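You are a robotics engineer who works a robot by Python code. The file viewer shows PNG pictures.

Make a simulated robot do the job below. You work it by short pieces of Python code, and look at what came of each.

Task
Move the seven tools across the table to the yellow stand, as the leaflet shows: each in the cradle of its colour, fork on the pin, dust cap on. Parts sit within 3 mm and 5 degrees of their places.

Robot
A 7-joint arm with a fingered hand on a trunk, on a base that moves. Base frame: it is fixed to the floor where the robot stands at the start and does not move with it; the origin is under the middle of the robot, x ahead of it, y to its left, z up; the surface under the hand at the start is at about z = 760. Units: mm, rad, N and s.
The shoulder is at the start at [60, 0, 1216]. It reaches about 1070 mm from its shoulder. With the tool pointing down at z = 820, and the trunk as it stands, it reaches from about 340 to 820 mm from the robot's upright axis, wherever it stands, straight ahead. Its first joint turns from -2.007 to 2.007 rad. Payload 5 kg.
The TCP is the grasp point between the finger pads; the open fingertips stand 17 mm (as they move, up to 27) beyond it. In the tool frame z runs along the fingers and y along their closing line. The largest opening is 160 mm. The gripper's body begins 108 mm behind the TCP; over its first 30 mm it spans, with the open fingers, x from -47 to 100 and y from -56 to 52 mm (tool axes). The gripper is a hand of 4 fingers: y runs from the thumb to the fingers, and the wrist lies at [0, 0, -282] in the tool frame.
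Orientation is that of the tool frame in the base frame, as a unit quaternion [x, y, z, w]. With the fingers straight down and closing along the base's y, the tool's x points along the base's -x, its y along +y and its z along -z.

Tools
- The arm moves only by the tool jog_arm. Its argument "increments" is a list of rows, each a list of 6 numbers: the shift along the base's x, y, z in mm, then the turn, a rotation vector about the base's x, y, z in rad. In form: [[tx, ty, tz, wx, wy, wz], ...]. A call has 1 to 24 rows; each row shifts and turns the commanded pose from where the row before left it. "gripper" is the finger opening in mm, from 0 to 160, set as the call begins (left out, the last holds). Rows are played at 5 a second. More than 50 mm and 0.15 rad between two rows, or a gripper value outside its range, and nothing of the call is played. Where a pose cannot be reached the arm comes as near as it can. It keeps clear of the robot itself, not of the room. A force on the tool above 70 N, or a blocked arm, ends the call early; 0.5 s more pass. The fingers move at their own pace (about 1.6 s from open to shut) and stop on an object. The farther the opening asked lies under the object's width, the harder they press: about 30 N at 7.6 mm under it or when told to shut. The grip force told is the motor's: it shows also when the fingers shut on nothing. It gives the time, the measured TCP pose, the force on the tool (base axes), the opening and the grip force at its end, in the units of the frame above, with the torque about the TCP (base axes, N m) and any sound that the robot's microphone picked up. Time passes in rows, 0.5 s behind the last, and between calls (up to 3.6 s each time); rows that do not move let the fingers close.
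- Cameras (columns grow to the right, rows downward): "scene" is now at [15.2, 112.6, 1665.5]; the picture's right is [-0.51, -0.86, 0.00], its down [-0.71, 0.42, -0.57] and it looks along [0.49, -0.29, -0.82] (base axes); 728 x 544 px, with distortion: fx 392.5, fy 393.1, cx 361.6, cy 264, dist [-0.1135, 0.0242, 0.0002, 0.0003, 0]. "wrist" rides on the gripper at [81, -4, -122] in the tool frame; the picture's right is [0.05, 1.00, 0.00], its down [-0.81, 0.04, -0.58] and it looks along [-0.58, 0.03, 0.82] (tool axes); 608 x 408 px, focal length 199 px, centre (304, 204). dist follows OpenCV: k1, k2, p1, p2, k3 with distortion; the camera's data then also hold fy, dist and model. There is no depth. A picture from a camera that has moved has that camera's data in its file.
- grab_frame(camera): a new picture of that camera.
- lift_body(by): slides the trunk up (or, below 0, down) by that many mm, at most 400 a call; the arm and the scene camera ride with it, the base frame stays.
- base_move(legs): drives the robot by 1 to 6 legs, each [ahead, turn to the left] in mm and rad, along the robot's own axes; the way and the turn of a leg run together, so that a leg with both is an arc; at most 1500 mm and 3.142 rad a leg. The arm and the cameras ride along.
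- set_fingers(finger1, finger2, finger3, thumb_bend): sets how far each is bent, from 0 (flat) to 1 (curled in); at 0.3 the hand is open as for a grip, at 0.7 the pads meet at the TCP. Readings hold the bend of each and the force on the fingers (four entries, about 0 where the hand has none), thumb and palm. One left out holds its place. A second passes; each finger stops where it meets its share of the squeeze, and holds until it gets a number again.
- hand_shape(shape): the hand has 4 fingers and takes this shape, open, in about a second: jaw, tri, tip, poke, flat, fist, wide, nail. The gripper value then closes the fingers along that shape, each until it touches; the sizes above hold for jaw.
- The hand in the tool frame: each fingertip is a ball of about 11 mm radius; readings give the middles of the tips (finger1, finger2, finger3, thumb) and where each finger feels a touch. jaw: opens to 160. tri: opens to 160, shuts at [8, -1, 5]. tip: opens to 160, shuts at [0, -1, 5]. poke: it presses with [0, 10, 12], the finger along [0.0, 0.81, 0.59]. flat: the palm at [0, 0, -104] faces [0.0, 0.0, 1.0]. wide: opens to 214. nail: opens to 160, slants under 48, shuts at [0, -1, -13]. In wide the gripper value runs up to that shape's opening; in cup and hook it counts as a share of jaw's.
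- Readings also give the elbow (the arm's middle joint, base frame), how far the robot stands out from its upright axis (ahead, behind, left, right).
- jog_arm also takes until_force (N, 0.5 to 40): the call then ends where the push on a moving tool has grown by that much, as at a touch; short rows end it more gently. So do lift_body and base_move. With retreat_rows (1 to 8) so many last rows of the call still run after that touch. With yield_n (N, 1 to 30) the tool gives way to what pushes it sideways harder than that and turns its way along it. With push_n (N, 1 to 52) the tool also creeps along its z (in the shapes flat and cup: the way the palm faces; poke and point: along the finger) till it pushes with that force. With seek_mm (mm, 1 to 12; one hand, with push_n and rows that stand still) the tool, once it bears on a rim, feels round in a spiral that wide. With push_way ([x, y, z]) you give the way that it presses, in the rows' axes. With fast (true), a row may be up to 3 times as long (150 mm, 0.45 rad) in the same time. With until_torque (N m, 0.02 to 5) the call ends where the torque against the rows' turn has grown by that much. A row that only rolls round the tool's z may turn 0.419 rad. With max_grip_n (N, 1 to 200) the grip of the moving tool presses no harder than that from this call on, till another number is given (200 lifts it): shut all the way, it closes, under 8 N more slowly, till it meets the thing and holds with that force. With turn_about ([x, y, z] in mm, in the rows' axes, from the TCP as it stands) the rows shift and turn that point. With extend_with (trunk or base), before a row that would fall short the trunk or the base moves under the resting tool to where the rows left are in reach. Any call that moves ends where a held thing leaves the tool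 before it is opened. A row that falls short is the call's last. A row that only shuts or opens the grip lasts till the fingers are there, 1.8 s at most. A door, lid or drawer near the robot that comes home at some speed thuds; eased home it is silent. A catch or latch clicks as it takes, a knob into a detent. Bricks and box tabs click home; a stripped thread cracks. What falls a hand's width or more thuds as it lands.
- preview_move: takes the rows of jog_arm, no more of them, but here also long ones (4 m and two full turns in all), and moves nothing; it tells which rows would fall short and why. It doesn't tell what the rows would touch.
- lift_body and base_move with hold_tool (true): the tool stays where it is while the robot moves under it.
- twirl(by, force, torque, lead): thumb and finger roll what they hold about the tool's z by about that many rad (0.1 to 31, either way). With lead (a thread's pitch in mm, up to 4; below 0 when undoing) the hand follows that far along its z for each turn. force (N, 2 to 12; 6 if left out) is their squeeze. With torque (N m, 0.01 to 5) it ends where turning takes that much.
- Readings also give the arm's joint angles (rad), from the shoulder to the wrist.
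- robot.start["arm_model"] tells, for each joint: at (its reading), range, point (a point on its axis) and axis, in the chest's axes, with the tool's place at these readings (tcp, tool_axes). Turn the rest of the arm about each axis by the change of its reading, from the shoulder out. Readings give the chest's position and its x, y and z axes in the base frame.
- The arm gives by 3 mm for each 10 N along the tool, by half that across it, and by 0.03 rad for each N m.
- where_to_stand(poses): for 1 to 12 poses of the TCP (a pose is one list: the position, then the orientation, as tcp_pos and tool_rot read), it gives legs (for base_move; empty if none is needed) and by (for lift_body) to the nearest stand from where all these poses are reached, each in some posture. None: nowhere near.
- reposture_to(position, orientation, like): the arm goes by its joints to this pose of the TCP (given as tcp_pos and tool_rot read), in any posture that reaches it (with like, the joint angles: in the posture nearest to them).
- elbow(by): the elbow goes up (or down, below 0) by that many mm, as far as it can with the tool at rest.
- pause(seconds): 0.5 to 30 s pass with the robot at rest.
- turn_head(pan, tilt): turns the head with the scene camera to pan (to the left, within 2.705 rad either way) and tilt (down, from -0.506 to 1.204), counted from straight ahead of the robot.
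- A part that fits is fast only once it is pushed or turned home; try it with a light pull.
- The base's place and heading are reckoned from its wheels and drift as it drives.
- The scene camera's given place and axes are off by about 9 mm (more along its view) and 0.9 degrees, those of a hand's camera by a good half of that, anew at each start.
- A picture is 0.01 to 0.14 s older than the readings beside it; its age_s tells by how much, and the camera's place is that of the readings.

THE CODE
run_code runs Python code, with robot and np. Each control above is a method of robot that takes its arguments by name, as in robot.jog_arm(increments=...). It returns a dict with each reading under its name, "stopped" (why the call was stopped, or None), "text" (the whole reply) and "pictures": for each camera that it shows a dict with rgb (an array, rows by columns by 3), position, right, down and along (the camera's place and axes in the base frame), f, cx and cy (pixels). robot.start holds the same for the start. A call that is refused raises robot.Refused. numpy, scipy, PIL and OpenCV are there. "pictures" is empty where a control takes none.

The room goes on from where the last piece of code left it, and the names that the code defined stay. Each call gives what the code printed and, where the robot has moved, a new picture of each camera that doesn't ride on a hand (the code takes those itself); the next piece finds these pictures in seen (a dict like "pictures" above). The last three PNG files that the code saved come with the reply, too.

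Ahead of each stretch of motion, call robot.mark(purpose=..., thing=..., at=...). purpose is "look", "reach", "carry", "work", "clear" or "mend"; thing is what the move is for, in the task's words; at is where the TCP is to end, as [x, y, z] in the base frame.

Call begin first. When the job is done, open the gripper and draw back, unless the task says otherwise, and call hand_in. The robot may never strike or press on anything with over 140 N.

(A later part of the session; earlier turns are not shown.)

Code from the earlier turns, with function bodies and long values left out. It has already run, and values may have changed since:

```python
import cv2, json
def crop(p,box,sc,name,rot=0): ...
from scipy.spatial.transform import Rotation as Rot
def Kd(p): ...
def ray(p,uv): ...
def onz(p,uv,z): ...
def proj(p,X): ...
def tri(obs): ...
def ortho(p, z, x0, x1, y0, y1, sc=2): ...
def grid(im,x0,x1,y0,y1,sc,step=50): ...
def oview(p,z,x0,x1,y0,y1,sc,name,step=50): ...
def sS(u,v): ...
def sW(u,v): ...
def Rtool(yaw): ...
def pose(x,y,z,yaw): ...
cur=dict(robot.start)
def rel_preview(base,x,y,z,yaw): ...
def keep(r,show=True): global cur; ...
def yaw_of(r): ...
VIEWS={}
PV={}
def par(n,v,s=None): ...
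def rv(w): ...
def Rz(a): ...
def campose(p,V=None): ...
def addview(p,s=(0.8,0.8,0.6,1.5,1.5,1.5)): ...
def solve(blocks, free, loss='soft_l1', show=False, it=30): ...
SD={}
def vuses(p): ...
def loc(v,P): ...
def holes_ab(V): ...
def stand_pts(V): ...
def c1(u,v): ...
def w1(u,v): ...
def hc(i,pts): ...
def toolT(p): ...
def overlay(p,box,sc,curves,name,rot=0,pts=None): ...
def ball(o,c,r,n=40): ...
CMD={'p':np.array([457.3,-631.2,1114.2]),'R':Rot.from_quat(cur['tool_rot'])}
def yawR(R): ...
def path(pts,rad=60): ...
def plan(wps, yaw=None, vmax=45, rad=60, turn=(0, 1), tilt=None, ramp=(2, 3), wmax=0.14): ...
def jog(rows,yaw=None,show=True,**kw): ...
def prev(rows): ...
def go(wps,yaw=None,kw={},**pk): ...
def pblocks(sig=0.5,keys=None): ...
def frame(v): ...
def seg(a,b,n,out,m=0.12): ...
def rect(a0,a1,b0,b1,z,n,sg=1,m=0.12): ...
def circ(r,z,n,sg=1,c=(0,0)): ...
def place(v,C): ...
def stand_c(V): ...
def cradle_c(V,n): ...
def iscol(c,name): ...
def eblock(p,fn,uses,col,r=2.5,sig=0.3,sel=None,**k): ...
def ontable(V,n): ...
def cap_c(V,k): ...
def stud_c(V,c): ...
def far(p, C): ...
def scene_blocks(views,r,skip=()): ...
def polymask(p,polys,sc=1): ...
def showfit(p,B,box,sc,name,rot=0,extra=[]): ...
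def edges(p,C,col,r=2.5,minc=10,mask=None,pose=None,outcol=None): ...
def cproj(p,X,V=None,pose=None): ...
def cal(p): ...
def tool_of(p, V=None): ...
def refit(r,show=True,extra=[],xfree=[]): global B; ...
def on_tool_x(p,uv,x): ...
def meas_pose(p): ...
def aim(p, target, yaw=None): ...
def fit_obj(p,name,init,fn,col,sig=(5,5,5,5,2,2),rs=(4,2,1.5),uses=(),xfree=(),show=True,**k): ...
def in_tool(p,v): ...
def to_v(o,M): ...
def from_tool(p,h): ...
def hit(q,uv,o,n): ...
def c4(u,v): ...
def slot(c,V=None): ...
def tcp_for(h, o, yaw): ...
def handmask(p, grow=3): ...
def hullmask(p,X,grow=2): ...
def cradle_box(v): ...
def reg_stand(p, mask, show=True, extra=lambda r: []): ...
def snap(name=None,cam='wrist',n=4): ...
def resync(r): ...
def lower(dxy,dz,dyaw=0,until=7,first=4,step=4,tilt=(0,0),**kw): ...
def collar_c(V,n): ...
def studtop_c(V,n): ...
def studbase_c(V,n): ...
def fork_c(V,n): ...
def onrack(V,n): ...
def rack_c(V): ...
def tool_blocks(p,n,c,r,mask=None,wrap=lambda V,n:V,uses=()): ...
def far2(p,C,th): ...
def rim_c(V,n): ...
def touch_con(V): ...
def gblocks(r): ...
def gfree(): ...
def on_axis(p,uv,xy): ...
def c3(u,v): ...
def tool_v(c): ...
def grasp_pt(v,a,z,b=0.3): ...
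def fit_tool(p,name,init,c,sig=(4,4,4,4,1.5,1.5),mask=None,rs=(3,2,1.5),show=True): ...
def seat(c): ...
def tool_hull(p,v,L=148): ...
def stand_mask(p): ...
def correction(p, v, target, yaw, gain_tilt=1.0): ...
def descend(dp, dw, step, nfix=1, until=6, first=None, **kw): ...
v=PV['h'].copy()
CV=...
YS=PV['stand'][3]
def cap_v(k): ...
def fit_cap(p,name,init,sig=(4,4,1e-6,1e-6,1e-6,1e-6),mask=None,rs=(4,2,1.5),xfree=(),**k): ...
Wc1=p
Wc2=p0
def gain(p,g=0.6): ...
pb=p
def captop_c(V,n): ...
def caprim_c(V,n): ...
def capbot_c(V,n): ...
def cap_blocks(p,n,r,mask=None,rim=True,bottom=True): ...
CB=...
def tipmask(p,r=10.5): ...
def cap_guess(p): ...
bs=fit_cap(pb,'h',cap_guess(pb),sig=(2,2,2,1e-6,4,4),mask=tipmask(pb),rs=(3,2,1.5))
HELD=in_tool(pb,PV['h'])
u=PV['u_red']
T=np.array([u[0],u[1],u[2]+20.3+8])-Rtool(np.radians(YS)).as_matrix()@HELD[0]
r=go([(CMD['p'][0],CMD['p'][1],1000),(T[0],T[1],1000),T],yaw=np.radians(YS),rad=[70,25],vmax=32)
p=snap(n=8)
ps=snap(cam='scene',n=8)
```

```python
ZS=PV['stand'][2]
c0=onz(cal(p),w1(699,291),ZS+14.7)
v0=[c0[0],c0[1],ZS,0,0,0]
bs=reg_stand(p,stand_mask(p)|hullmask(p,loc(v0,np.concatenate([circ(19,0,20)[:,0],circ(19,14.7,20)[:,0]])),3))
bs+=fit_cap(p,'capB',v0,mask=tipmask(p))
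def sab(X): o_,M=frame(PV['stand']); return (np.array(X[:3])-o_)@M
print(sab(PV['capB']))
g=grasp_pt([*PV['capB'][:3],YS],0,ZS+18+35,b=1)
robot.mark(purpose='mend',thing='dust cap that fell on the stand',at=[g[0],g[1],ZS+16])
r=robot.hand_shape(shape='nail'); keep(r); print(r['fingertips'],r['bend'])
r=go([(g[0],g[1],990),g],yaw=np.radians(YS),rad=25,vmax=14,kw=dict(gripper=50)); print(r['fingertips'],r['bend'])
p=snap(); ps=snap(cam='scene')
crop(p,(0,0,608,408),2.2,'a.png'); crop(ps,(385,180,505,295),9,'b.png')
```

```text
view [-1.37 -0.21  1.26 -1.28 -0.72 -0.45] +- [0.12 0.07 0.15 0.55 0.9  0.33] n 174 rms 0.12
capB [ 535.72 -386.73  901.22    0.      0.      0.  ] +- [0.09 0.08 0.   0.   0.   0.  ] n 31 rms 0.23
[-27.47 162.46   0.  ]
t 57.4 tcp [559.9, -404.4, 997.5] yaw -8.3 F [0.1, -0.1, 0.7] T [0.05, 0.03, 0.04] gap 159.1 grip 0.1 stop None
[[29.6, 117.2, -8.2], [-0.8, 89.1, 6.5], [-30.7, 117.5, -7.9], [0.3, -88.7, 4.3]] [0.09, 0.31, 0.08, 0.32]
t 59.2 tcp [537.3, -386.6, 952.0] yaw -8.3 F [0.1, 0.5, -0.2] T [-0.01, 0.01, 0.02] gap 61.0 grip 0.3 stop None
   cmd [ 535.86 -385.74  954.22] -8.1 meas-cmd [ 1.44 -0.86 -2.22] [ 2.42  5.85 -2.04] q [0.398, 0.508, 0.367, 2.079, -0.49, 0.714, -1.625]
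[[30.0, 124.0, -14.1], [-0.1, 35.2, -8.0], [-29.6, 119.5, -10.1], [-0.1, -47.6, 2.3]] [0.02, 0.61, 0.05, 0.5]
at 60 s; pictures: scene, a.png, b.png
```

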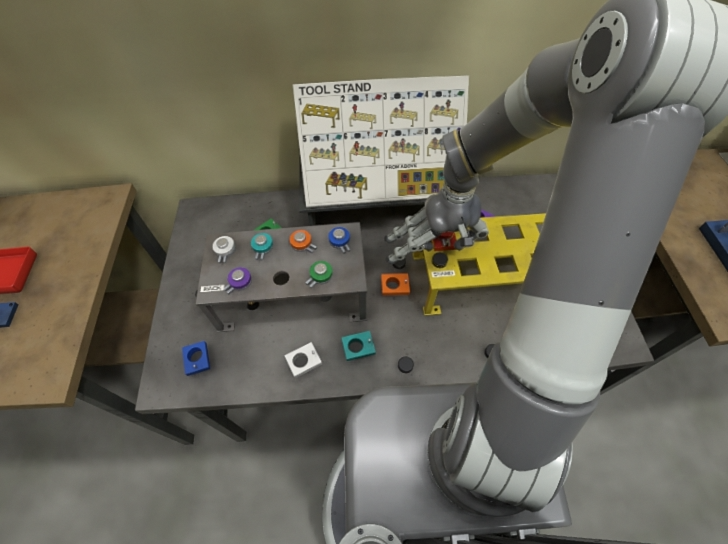

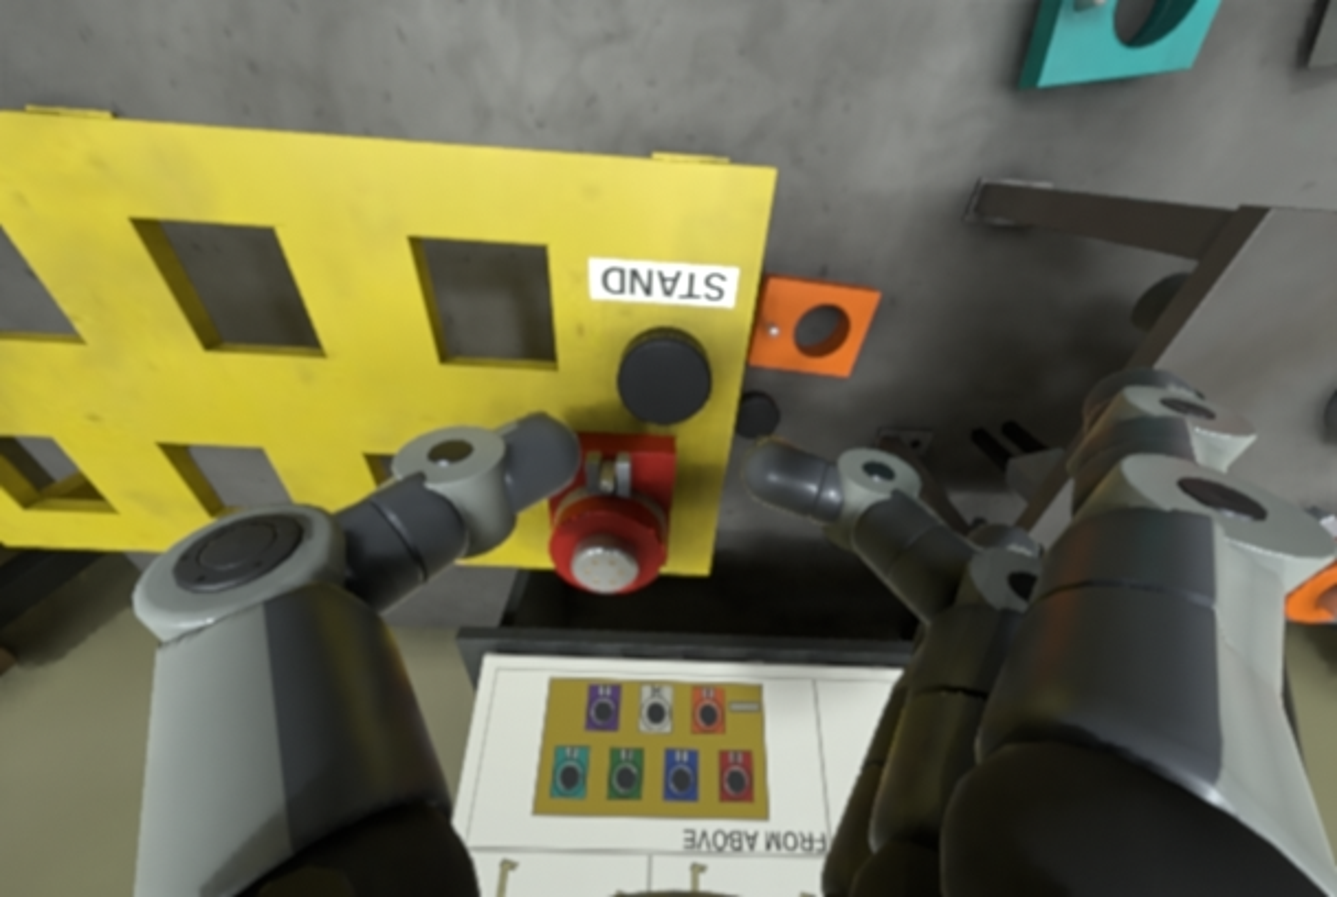

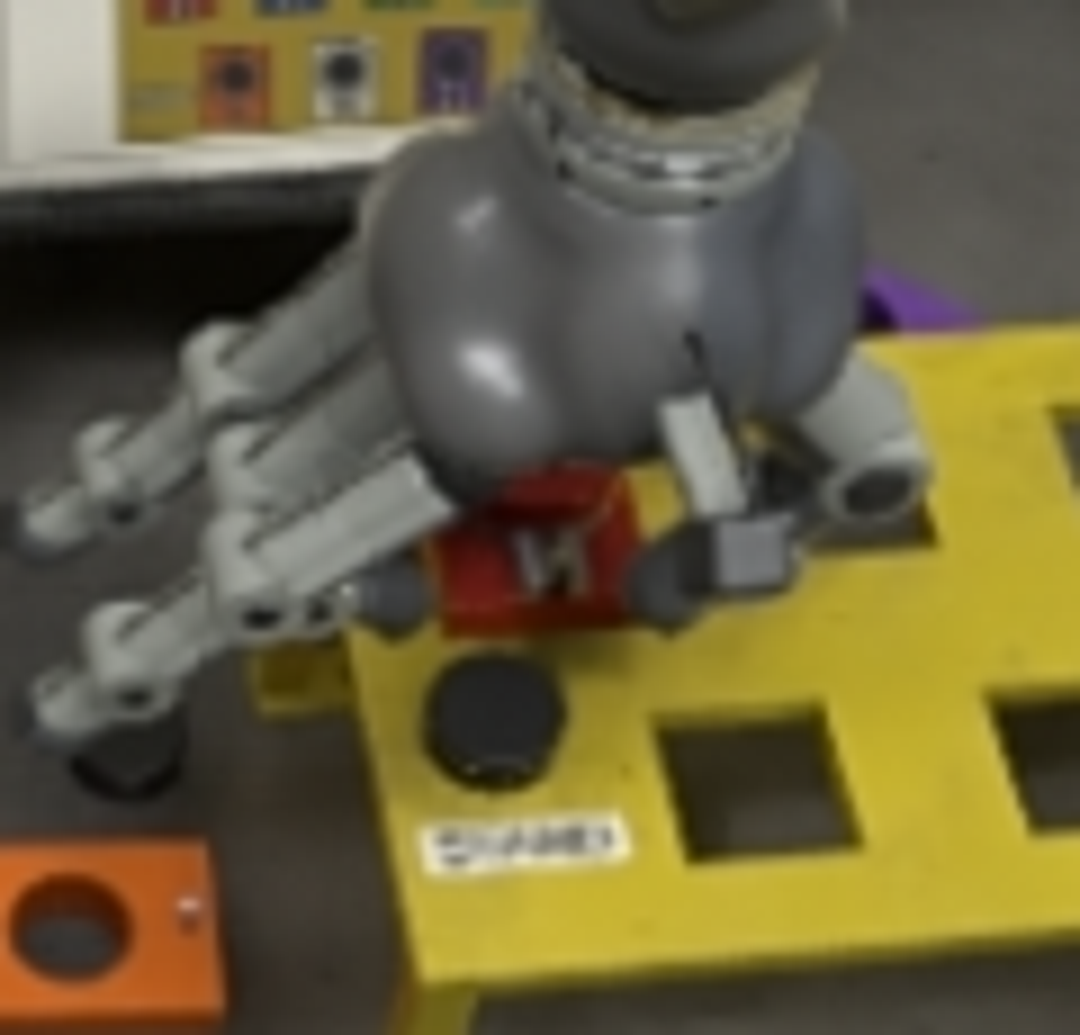

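```python
bs=reg_stand(p,stand_mask(p)|cap_hull(p,PV['capB'],3)|polymask(p,[[(130,620),(390,440),(540,405),(590,450),(450,897),(130,897)],[(740,430),(1337,330),(1337,897),(820,897)]],2.2)) if 'cap_hull' in globals() else None
def cap_hull(p,v,grow=1): return hullmask(p,loc(v,np.concatenate([circ(19,0,20)[:,0],circ(19,14.7,20)[:,0]])),grow)
NAILM=polymask(p,[[(130,620),(390,440),(540,405),(590,450),(450,897),(130,897)],[(740,430),(1337,330),(1337,897),(820,897)]],2.2)
bs=reg_stand(p,stand_mask(p)|cap_hull(p,PV['capB'],3)|NAILM)
bs+=fit_cap(p,'capB',PV['capB'])
g=grasp_pt([*PV['capB'][:3],YS],0,ZS+26,b=1); print(g,tool_of(p)[0])
r=go([aim(p,g)],yaw=np.radians(YS),vmax=10,kw=dict(gripper=47)); print(r['fingertips'],r['bend'])
p=snap(); ps=snap(cam='scene')
crop(p,(180,110,440,290),5.5,'a.png'); crop(ps,(385,190,505,295),9,'b.png')
```

```text
view [ 0.54 -0.13 -0.04  0.39 -1.32 -0.61] +- [0.09 0.06 0.15 0.63 1.01 0.42] n 120 rms 0.15
capB [ 535.68 -386.63  901.22    0.      0.      0.  ] +- [0.1  0.09 0.   0.   0.   0.  ] n 31 rms 0.41
[ 535.82 -385.64  927.22] [ 537.3  -386.53  952.96]
t 60.7 tcp [535.8, -386.7, 924.8] yaw -8.3 F [0.1, 0.0, -0.7] T [0.0, 0.01, -0.01] gap 48.1 grip 0.2 stop None
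   cmd [ 534.39 -384.86  928.47] -8.1 meas-cmd [ 1.41 -1.84 -3.67] [ 2.56  7.84 -2.04] q [0.375, 0.562, 0.34, 2.082, -0.508, 0.648, -1.578]
[[30.3, 123.6, -13.4], [-0.2, 33.6, -11.7], [-29.6, 125.0, -14.7], [0.2, -35.5, -14.4]] [0.02, 0.62, 0.01, 0.45]
at 61 s; pictures: scene, a.png, b.png
```

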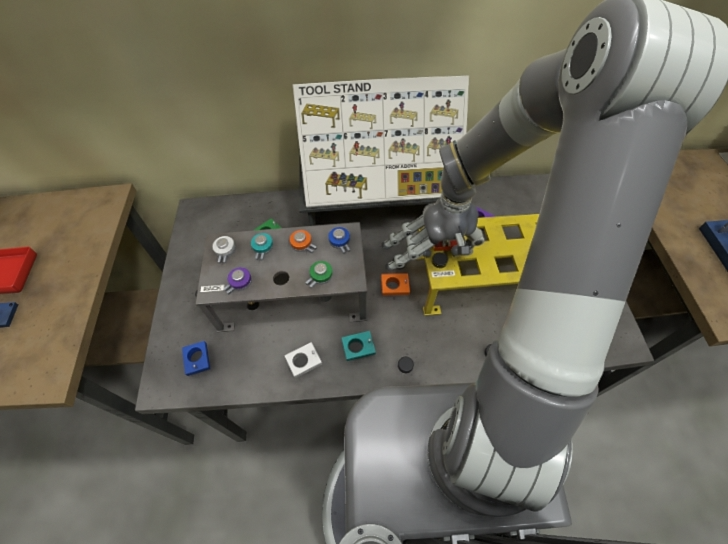

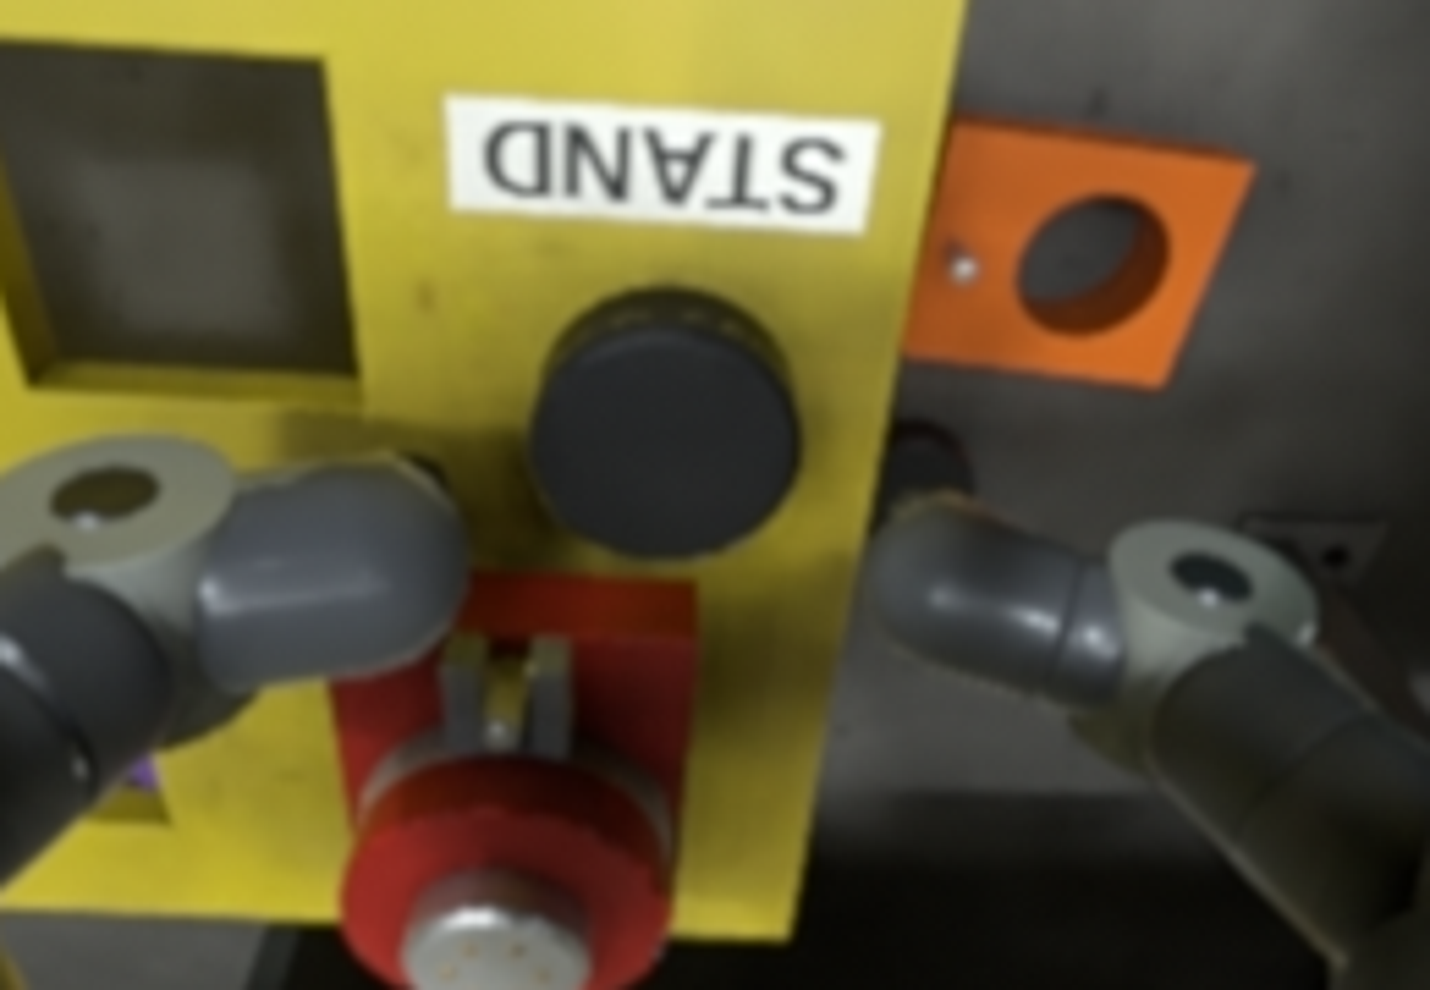

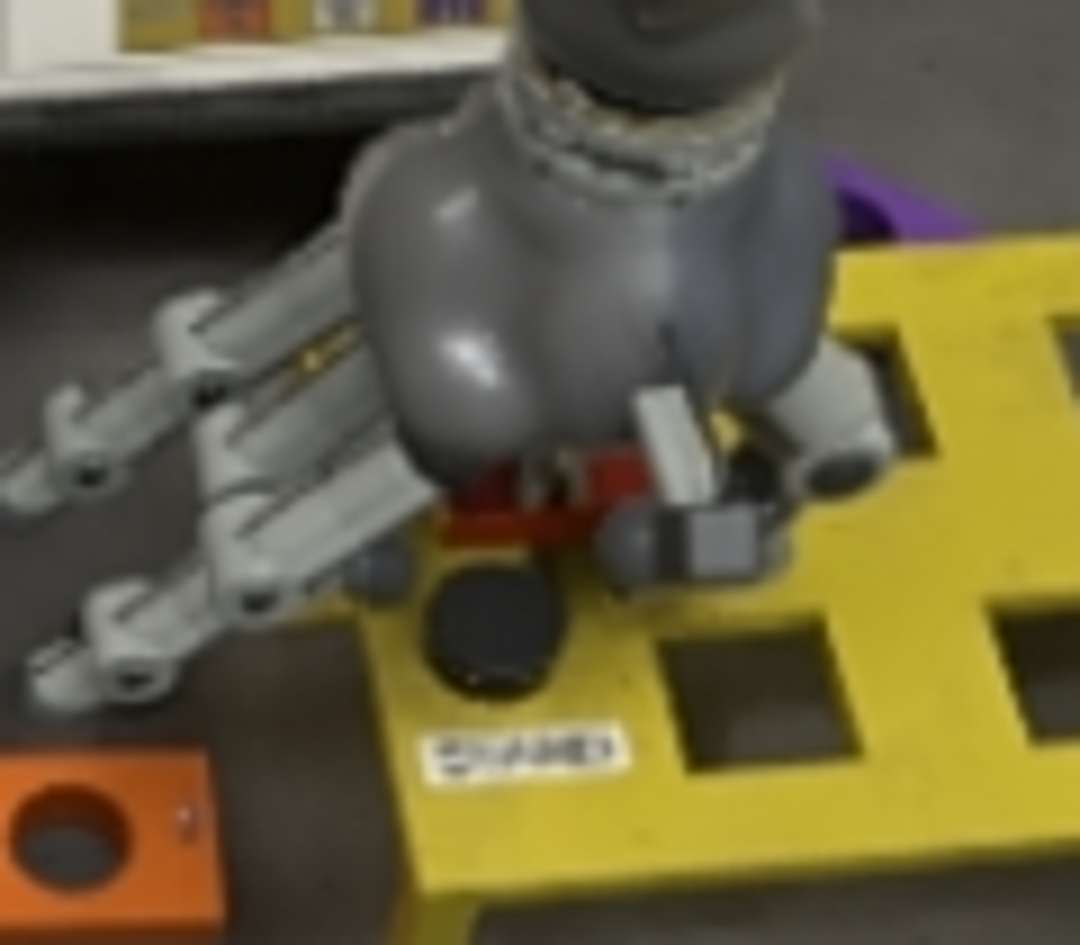

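```python
NAILM=polymask(p,[[(100,620),(370,430),(540,400),(600,450),(450,897),(100,897)],[(730,430),(1337,330),(1337,897),(820,897)]],2.2)
bs=reg_stand(p,stand_mask(p)|cap_hull(p,PV['capB'],3)|NAILM)
bs+=fit_cap(p,'capB',PV['capB'])
ROLL=np.radians(2.2)
def roll_vec(yaw,a=ROLL): return np.array([np.cos(yaw),np.sin(yaw),0])*a
def nail_tcp(c,zs,yaw,h):  # TCP that has the middle between the tips over c, the tips h above the surface
    R=(Rot.from_rotvec(roll_vec(yaw))*Rtool(yaw)).as_matrix()
    return np.array([c[0],c[1],zs+11.5+h])-R@np.array([0,-1,-13.])
y=np.radians(YS); g=nail_tcp(PV['capB'],ZS,y,3); print(g,tool_of(p)[0])
r=go([aim(p,g)],yaw=y,tilt=roll_vec(y),vmax=9)
r=jog([[0]*6]*3,push_n=3); print(r['fingertips'],r.get('touch'),r['finger forces'])
p0=snap()
r=jog([[0]*6]*2,gripper=0,max_grip_n=6,push_n=3); print(r['text'])
p=snap()
crop(gain(p0),(220,130,400,270),7,'a.png'); crop(gain(p),(220,130,400,270),7,'b.png')
```

```text
view [ 0.21  0.01 -0.2   0.17  0.69 -1.75] +- [0.07 0.06 0.14 0.69 1.15 0.46] n 93 rms 0.16
capB [ 535.4  -386.83  901.22    0.      0.      0.  ] +- [0.08 0.09 0.   0.   0.   0.  ] n 34 rms 0.51
[ 535.61 -385.35  902.77] [ 536.42 -385.76  926.02]
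t 61.9 tcp [537.5, -384.6, 903.4] yaw -8.3 F [0.8, 0.7, 0.9] T [0.01, 0.0, 0.02] gap 48.1 grip 0.1 stop None
   cmd [ 533.58 -384.44  905.22] -8.1 meas-cmd [ 3.92 -0.16 -1.82] [ 0.05  4.77 -1.95] q [0.4, 0.618, 0.349, 2.075, -0.49, 0.595, -1.588]
t 62.7 tcp [537.2, -384.6, 901.4] yaw -8.3 F [0.1, 0.7, 0.3] T [0.01, 0.02, -0.01] gap 48.1 grip 0.0 stop None
   cmd [ 533.58 -384.44  905.22] -8.1 meas-cmd [ 3.62 -0.16 -3.82] [ 0.05  4.77 -1.95] q [0.398, 0.621, 0.346, 2.075, -0.492, 0.59, -1.585]
[[30.3, 123.6, -13.4], [-0.2, 33.6, -11.7], [-29.6, 125.0, -14.7], [0.2, -35.5, -14.4]] None [0.0, 0.1, 0.1, 0.0, 0.0, 0.0]
t 64.8 tcp [537.7, -384.7, 900.5] yaw -8.1 F [0.1, -0.5, 3.4] T [-0.04, 0.01, -0.01] gap 33.5 grip 5.7 stop None
   cmd [ 533.58 -384.44  905.22] -8.1 meas-cmd [ 4.12 -0.26 -4.72] [-3.94  5.02  0.04] q [0.396, 0.625, 0.344, 2.075, -0.494, 0.586, -1.581]
t: 64.8
tcp_pos: [537.7, -384.7, 900.5]
tool_rot: [0.071, 0.997, 0.017, -0.001]
force: [0.1, -0.5, 3.4]
mean force: [0.04, 0.17, 2.98]
ft_torque: [-0.04, 0.01, -0.01]
finger_gap: 33.5
grip_force: 5.7
shape: nail
bend: [0.23, 0.68, 0.22, 0.51]
finger forces: [0.0, 5.3, 0.1, 0.0, 5.7, 0.0]
fingertips: [[29.7, 98.8, 3.2], [-0.7, 26.2, -12.5], [-29.7, 100.4, 2.7], [-0.1, -29.8, -13.6]]
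touch: [-, [0.2, 17.7, -13.3], -, [0.1, -20.3, -14.2]]
joint angles: [0.396, 0.625, 0.344, 2.075, -0.494, 0.586, -1.581]
elbow: [315.6, -393.2, 1509.0]
joints allow a turn about the tool's z of: [6.283, -1.745]
trunk travel left (down, up): [-825.0, 165.0]
robot x, y, heading: [34.0, -246.9, -0.2]
stands out: [580.0, 302.0, 345.0, 345.0]
chest position: [34.4, -248.6, 1215.1]
chest axes: [[0.9809, -0.1944, 0.0001], [0.1944, 0.9809, 0.0], [-0.0001, 0.0, 1.0]]
head pan, tilt: [-0.028, 1.0]
at 65 s; pictures: scene, a.png, b.png
```

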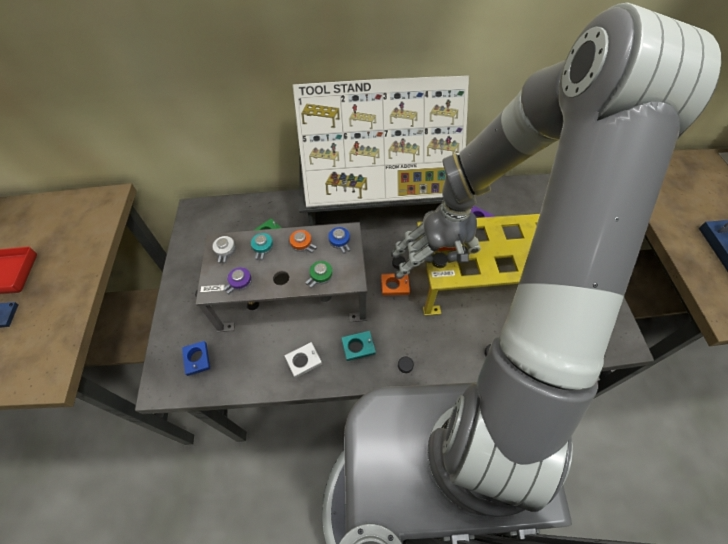

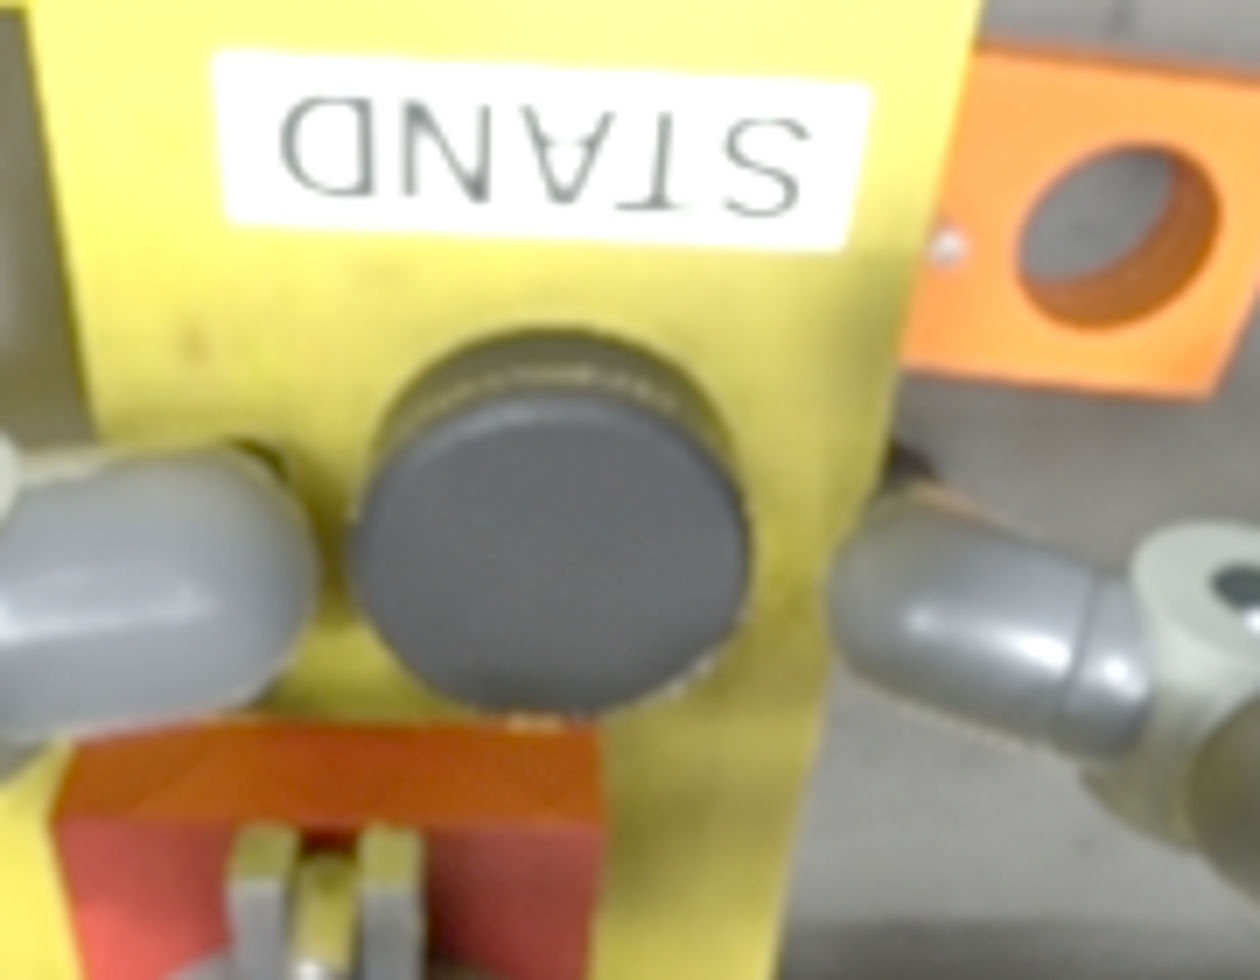

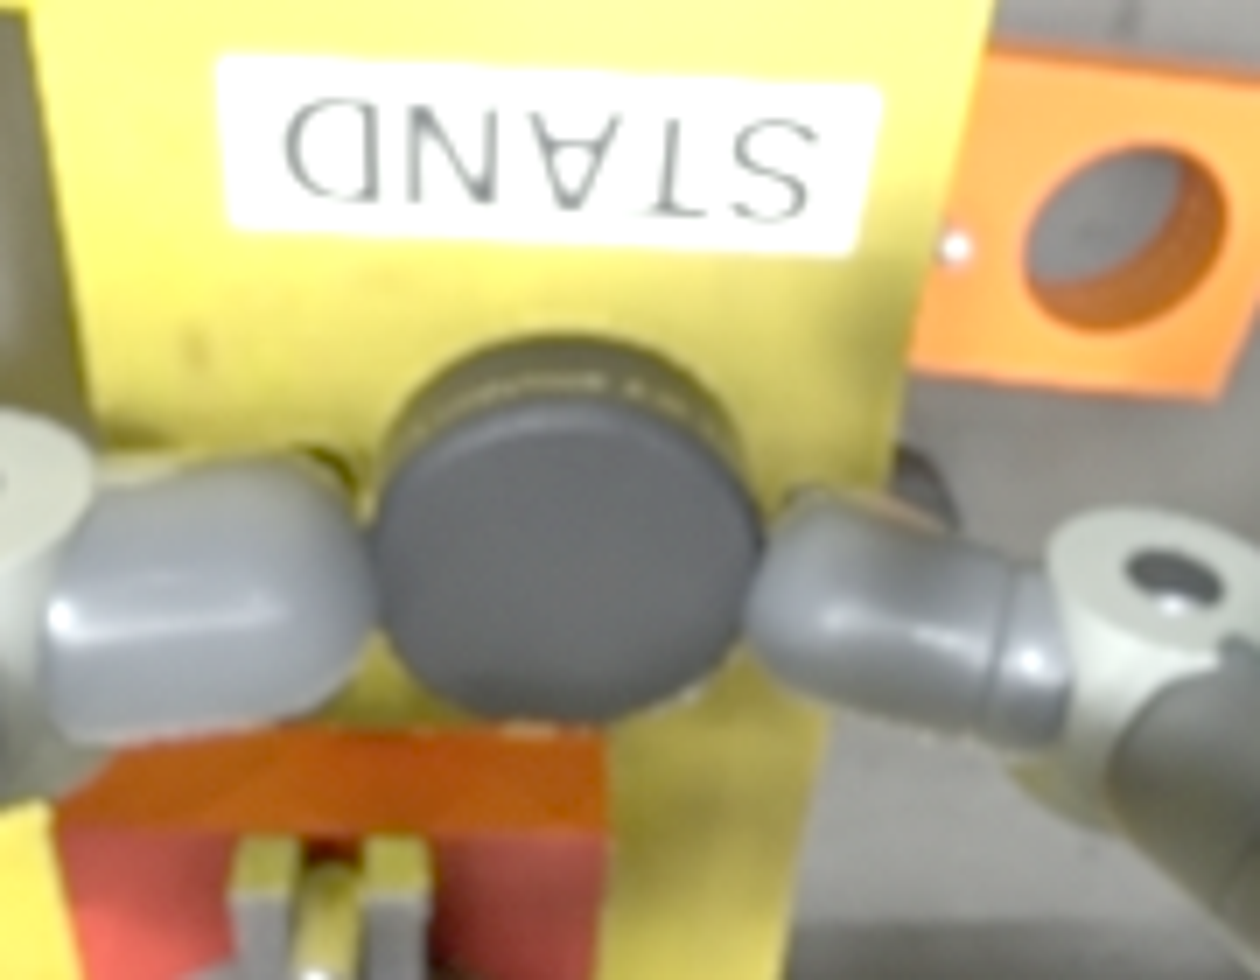

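```python
CMD['p'][2]=cur['tcp_pos'][2]+2
u=PV['u_red']
robot.mark(purpose='carry',thing='dust cap for the red tool',at=[u[0],u[1],937])
r=jog([[0,0,4,0,0,0]]+[[0,0,8,0,0,0]]*7+[[0,0,4,0,0,0]]); print(r['touch'],r['fingertips'],r['finger forces'],r['bend'])
p=snap(n=8)
def tipmask(p,r=10.5):
    t,R=tool_of(p); o=campose(p)[0]; m=np.zeros(p['rgb'].shape[:2],np.uint8); nail=p['tips'][1][2]<-5
    for i,tip in enumerate(p['tips']):
        if i==2: continue
        sg=-1 if i==3 else 1; back=np.array([0,sg*22,-10]) if nail else np.array([0,sg*16,-20])
        q=np.concatenate([cproj(p,ball(o,t+R@tip,r,20)),cproj(p,ball(o,t+R@(tip+back),12,20))])
        cv2.fillConvexPoly(m,cv2.convexHull(np.round(q).astype(np.int32)),1)
    return m.astype(bool)
def cap_guess(p,h=12):
    t,R=tool_of(p); tc=p['touch']; c=(np.array(tc[1])+np.array(tc[3]))/2
    X=t+R@c; return np.array([X[0],X[1],X[2]-h,0,0,0])
bs=fit_cap(p,'h',cap_guess(p),sig=(2,2,2,1e-6,4,4),mask=tipmask(p),rs=(3,2,1.5)); HELD=in_tool(p,PV['h']); print(HELD[0])
showfit(p,bs,(240,150,380,260),9,'a.png'); crop(p,(0,0,608,408),2,'b.png')
```

```text
t 67.0 tcp [535.5, -384.4, 961.6] yaw -8.3 F [0.5, 0.4, 0.2] T [0.02, 0.01, 0.02] gap 33.0 grip 6.4 stop None
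   cmd [ 533.58 -384.44  966.5 ] -8.1 meas-cmd [ 1.92  0.04 -4.9 ] [ 0.05  4.77 -1.95] q [0.457, 0.492, 0.414, 2.08, -0.457, 0.733, -1.681]
[None, [1.0, 17.9, -11.5], None, [-0.1, -19.9, -13.5]] [[30.2, 97.5, 4.2], [-0.7, 26.2, -12.5], [-30.0, 95.7, 4.0], [-0.1, -29.8, -13.6]] [0.0, 4.9, 0.0, 0.1, 4.9, 0.0] [0.25, 0.67, 0.26, 0.51]
h [ 535.03 -385.96  961.68    0.     -1.51    2.38] +- [0.81 0.16 0.82 0.   0.73 0.86] n 22 rms 0.48
[ 1.48 -1.76 -0.68]
at 67 s; pictures: scene, a.png, b.png
```

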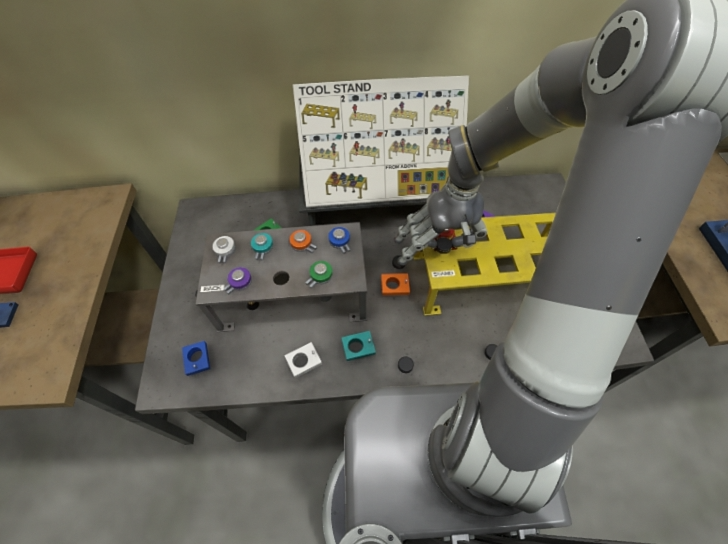

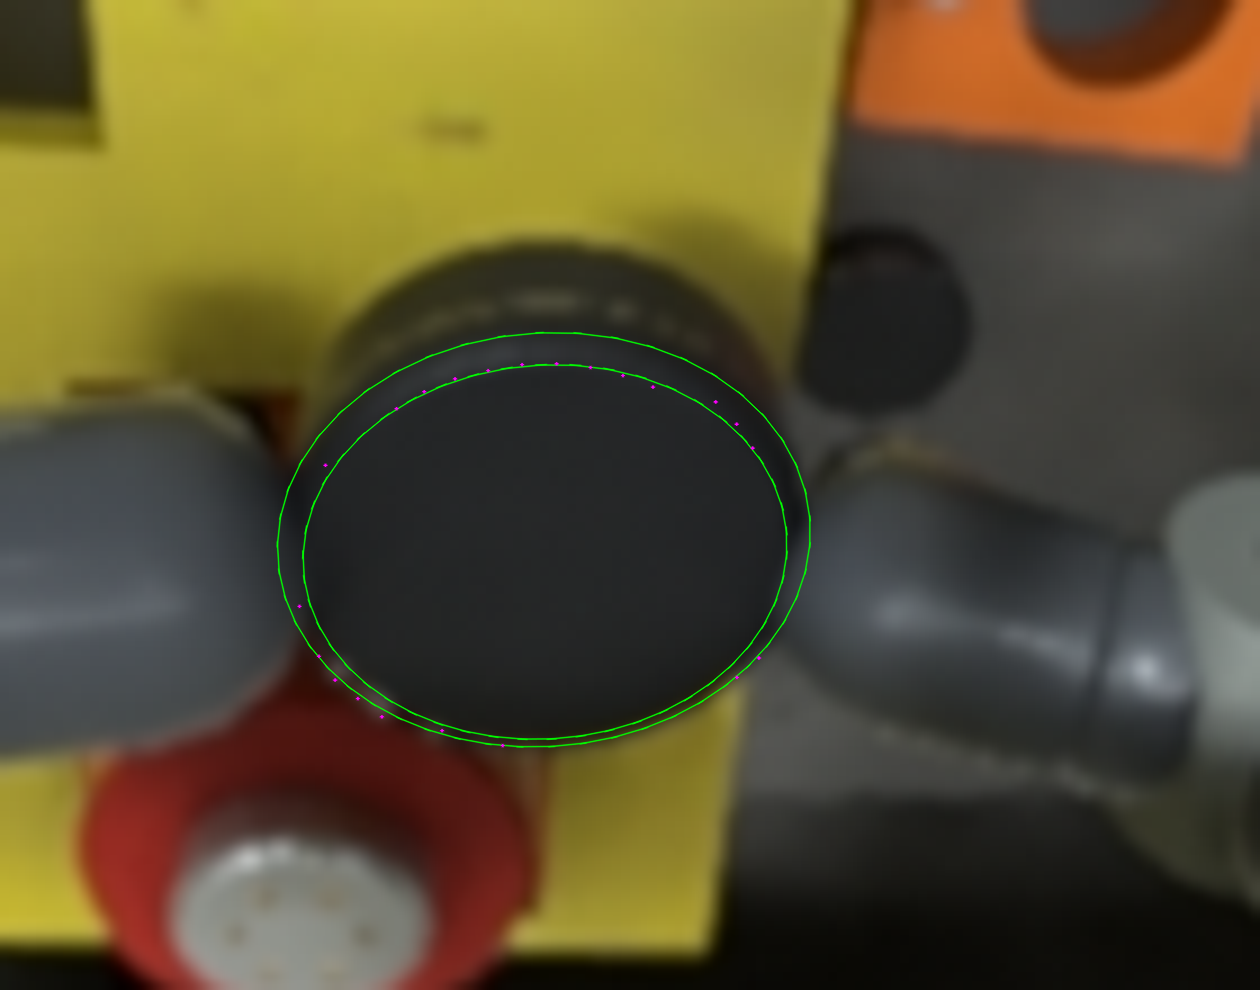

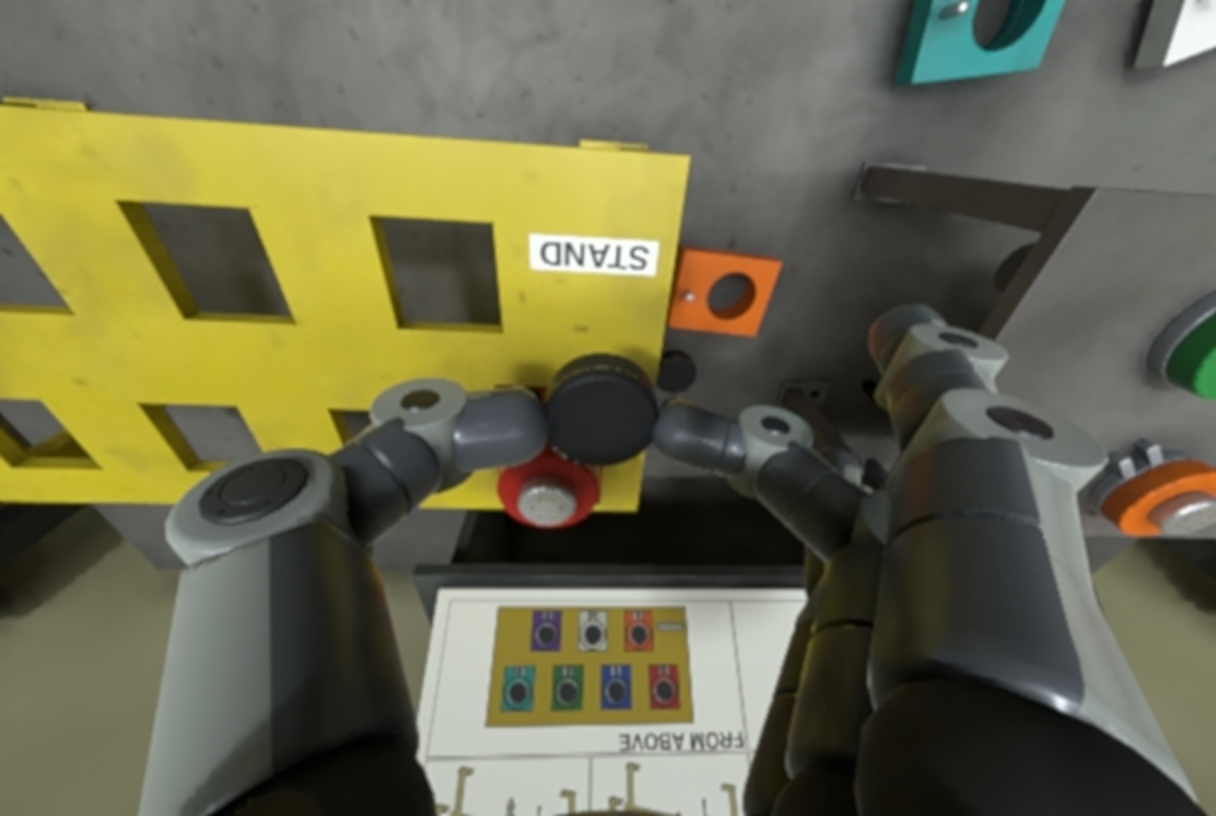

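```python
_iscol=iscol
def iscol(c,name):
    if name=='dark':
        c=np.asarray(c,np.float32).reshape(-1,3); mx=c.max(1)/255; s_=1-c.min(1)/np.maximum(c.max(1),1); return ((s_<0.35)&(mx<0.45))|(mx<0.3)
    return _iscol(c,name)
bs=fit_cap(p,'h',cap_guess(p),sig=(2,2,2,1e-6,4,4),mask=tipmask(p),rs=(3,2,1.5)); HELD=in_tool(p,PV['h']); print(HELD[0])
v=PV['h'].copy(); v[3]=0
dp,dw=correction(p,v,[u[0],u[1],u[2]+20.3+7],0,0.6); print(dp,np.degrees(dw))
def move_by(dp,dw,via=[],**k):
    R1=Rot.from_rotvec(dw)*CMD['R']; y=yawR(R1); y=CMD['yaw']+(y-CMD['yaw']+np.pi)%(2*np.pi)-np.pi
    return go(list(via)+[CMD['p']+dp],yaw=y,tilt=(R1*Rtool(y).inv()).as_rotvec(),**k)
T=CMD['p']+dp
r=move_by(dp,dw,via=[(T[0],T[1],CMD['p'][2])],vmax=18,rad=8); print(r['touch'])
p=snap(n=8)
def nailmask(p):
    m=handmask(p); t,R=tool_of(p); o=campose(p)[0]; m=m.astype(np.uint8)
    for i in (1,3):
        sg=-1 if i==3 else 1; tip=p['tips'][i]
        ch=[(tip,12),(tip+[0,sg*26,-10],15),(np.array([0,sg*80,-62]),19),(np.array([0,sg*45,-100]),20)]
        for (a,ra),(b,rb) in zip(ch[:-1],ch[1:]):
            q=np.concatenate([cproj(p,ball(o,t+R@a,ra,16)),cproj(p,ball(o,t+R@b,rb,16))]); cv2.fillConvexPoly(m,cv2.convexHull(np.round(q).astype(np.int32)),1)
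    return m.astype(bool)
v=from_tool(p,HELD)
bs=reg_stand(p,stand_mask(p)|cap_hull(p,v)|nailmask(p))
bs+=fit_cap(p,'h',v,sig=(2,2,2,1e-6,4,4),mask=tipmask(p),rs=(3,2,1.5)); HELD=in_tool(p,PV['h']); print(HELD[0])
bs+=fit_tool(p,'u2',u,'red',sig=(1,1,.3,1,.1,.1),mask=tipmask(p)|cap_hull(p,PV['h'],2),rs=(2,1.5))
print('cap-stud',PV['h'][:3]-u[:3],PV['h'][:3]-PV['u2'][:3])
showfit(p,bs,(220,120,400,260),7,'a.png')
```

```text
h [ 535.66 -385.89  961.29    0.     -1.83    1.23] +- [0.25 0.1  0.3  0.   0.64 0.44] n 49 rms 0.47
[ 0.86 -1.61 -0.28]
[ 70.17 -32.76  -8.85] [ 1.1  -0.74  0.  ]
t 69.3 tcp [606.6, -417.8, 953.8] yaw -8.1 F [-0.5, -0.2, -0.5] T [0.01, -0.04, -0.01] gap 33.0 grip 5.8 stop None
   cmd [ 603.75 -417.2   957.65] -8.2 meas-cmd [ 2.85 -0.6  -3.85] [2.23 8.12 0.01] q [0.45, 0.651, 0.401, 1.827, -0.49, 0.848, -1.766]
[None, [0.7, 18.2, -11.7], None, [-0.7, -20.3, -13.2]]
view [ 0.32 -0.14  0.47 -1.33  0.65 -1.19] +- [0.1  0.07 0.13 0.71 1.1  0.48] n 94 rms 0.08
h [ 605.15 -418.65  954.71    0.09   -0.39   -0.33] +- [0.29 0.11 0.33 0.   0.68 0.49] n 46 rms 0.56
[ 1.32 -1.27 -1.28]
u2 [ 605.76 -418.33  925.2    -7.76    0.23    0.1 ] +- [0.15 0.14 0.28 0.24 0.1  0.1 ] n 36 rms 0.33
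cap-stud [-0.67  0.01 29.61] [-0.6  -0.32 29.51]
at 69 s; pictures: scene, a.png
```

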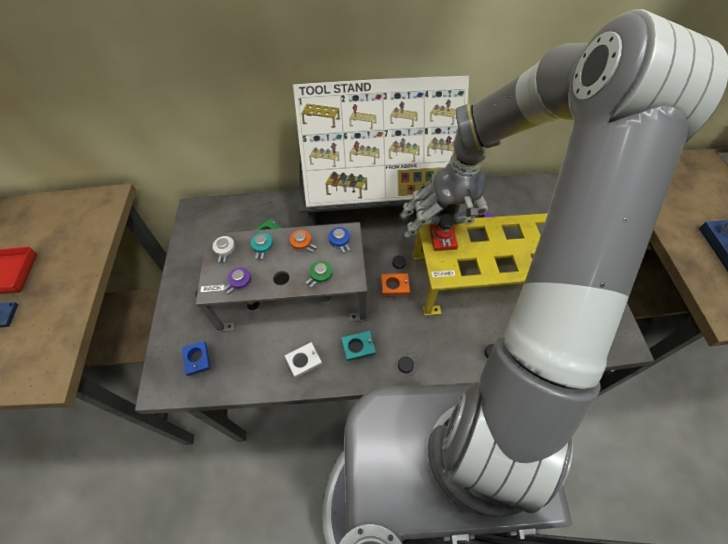

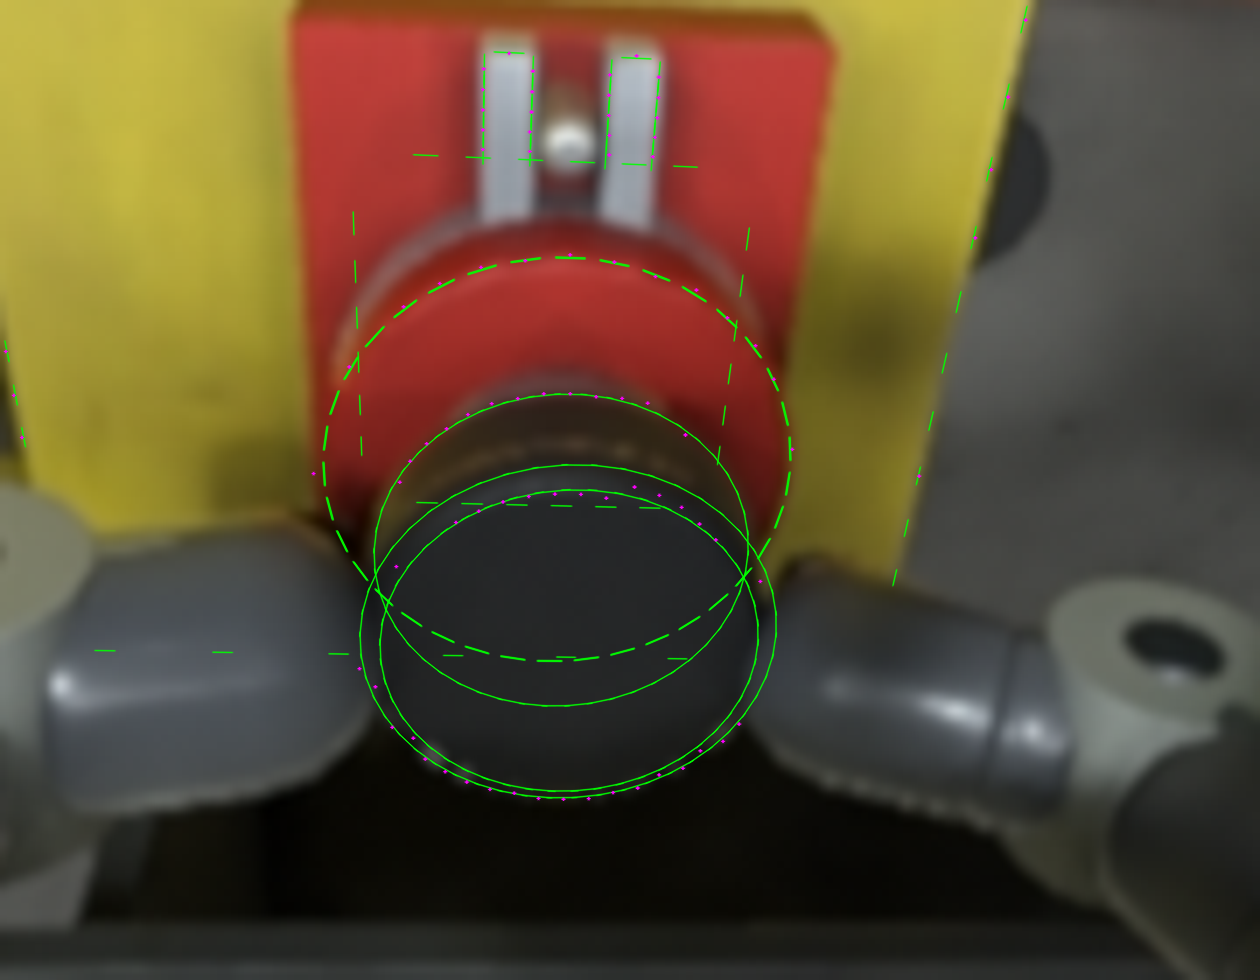

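```python
tg=(u[:3]+PV['u2'][:3])/2; d=tg+[0,0,12.0]-PV['h'][:3]; print(d)
r=descend(d,np.zeros(3),3,1,until=4,first=3); print(r['text'])
p=snap(n=8)
v=from_tool(p,HELD)
bs=reg_stand(p,stand_mask(p)|cap_hull(p,v)|nailmask(p))
bs+=fit_cap(p,'h',v,sig=(2,2,2,1e-6,4,4),mask=tipmask(p),rs=(3,2,1.5)); print(in_tool(p,PV['h'])[0])
print('cap-stud',PV['h'][:3]-tg)
showfit(p,bs,(220,120,400,260),7,'a.png')
```

```text
[  0.64   0.16 -17.56]
t 70.9 tcp [607.7, -417.8, 937.9] yaw -8.3 F [0.2, 0.2, 0.0] T [0.03, 0.0, 0.0] gap 33.0 grip 6.1 stop None
   cmd [ 604.39 -417.04  940.09] -8.2 meas-cmd [ 3.31 -0.76 -2.19] [ 4.1   6.04 -2.03] q [0.442, 0.681, 0.391, 1.826, -0.496, 0.815, -1.747]
t: 70.9
tcp_pos: [607.7, -417.8, 937.9]
tool_rot: [0.072, 0.997, 0.031, 0.004]
force: [0.2, 0.2, 0.0]
ft_torque: [0.03, 0.0, 0.0]
finger_gap: 33.0
grip_force: 6.1
shape: nail
bend: [0.25, 0.67, 0.26, 0.51]
finger forces: [0.0, 5.3, 0.1, 0.1, 5.0, 0.1]
fingertips: [[30.2, 97.5, 4.2], [-0.7, 26.2, -12.5], [-30.0, 95.7, 4.0], [-0.1, -29.8, -13.6]]
touch: [-, [0.1, 17.5, -12.1], -, [0.4, -19.1, -14.4]]
joint angles: [0.442, 0.681, 0.391, 1.826, -0.496, 0.815, -1.747]
elbow: [320.5, -411.0, 1492.1]
joints allow a turn about the tool's z of: [6.283, -1.571]
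trunk travel left (down, up): [-825.0, 165.0]
robot x, y, heading: [34.0, -246.9, -0.2]
stands out: [652.0, 302.0, 345.0, 345.0]
chest position: [34.5, -248.6, 1215.2]
chest axes: [[0.9809, -0.1943, 0.0], [0.1943, 0.9809, 0.0], [0.0, 0.0, 1.0]]
head pan, tilt: [-0.028, 1.0]
view [-1.4   0.86  0.5  -0.3   0.48 -0.11] +- [0.09 0.06 0.12 0.67 1.2  0.47] n 84 rms 0.09
h [ 605.32 -418.47  938.86    0.1     1.19    2.29] +- [0.26 0.11 0.31 0.   0.72 0.44] n 45 rms 0.37
[ 2.04 -1.1  -1.61]
cap-stud [-0.47  0.02 13.71]
at 71 s; pictures: scene, a.png
```

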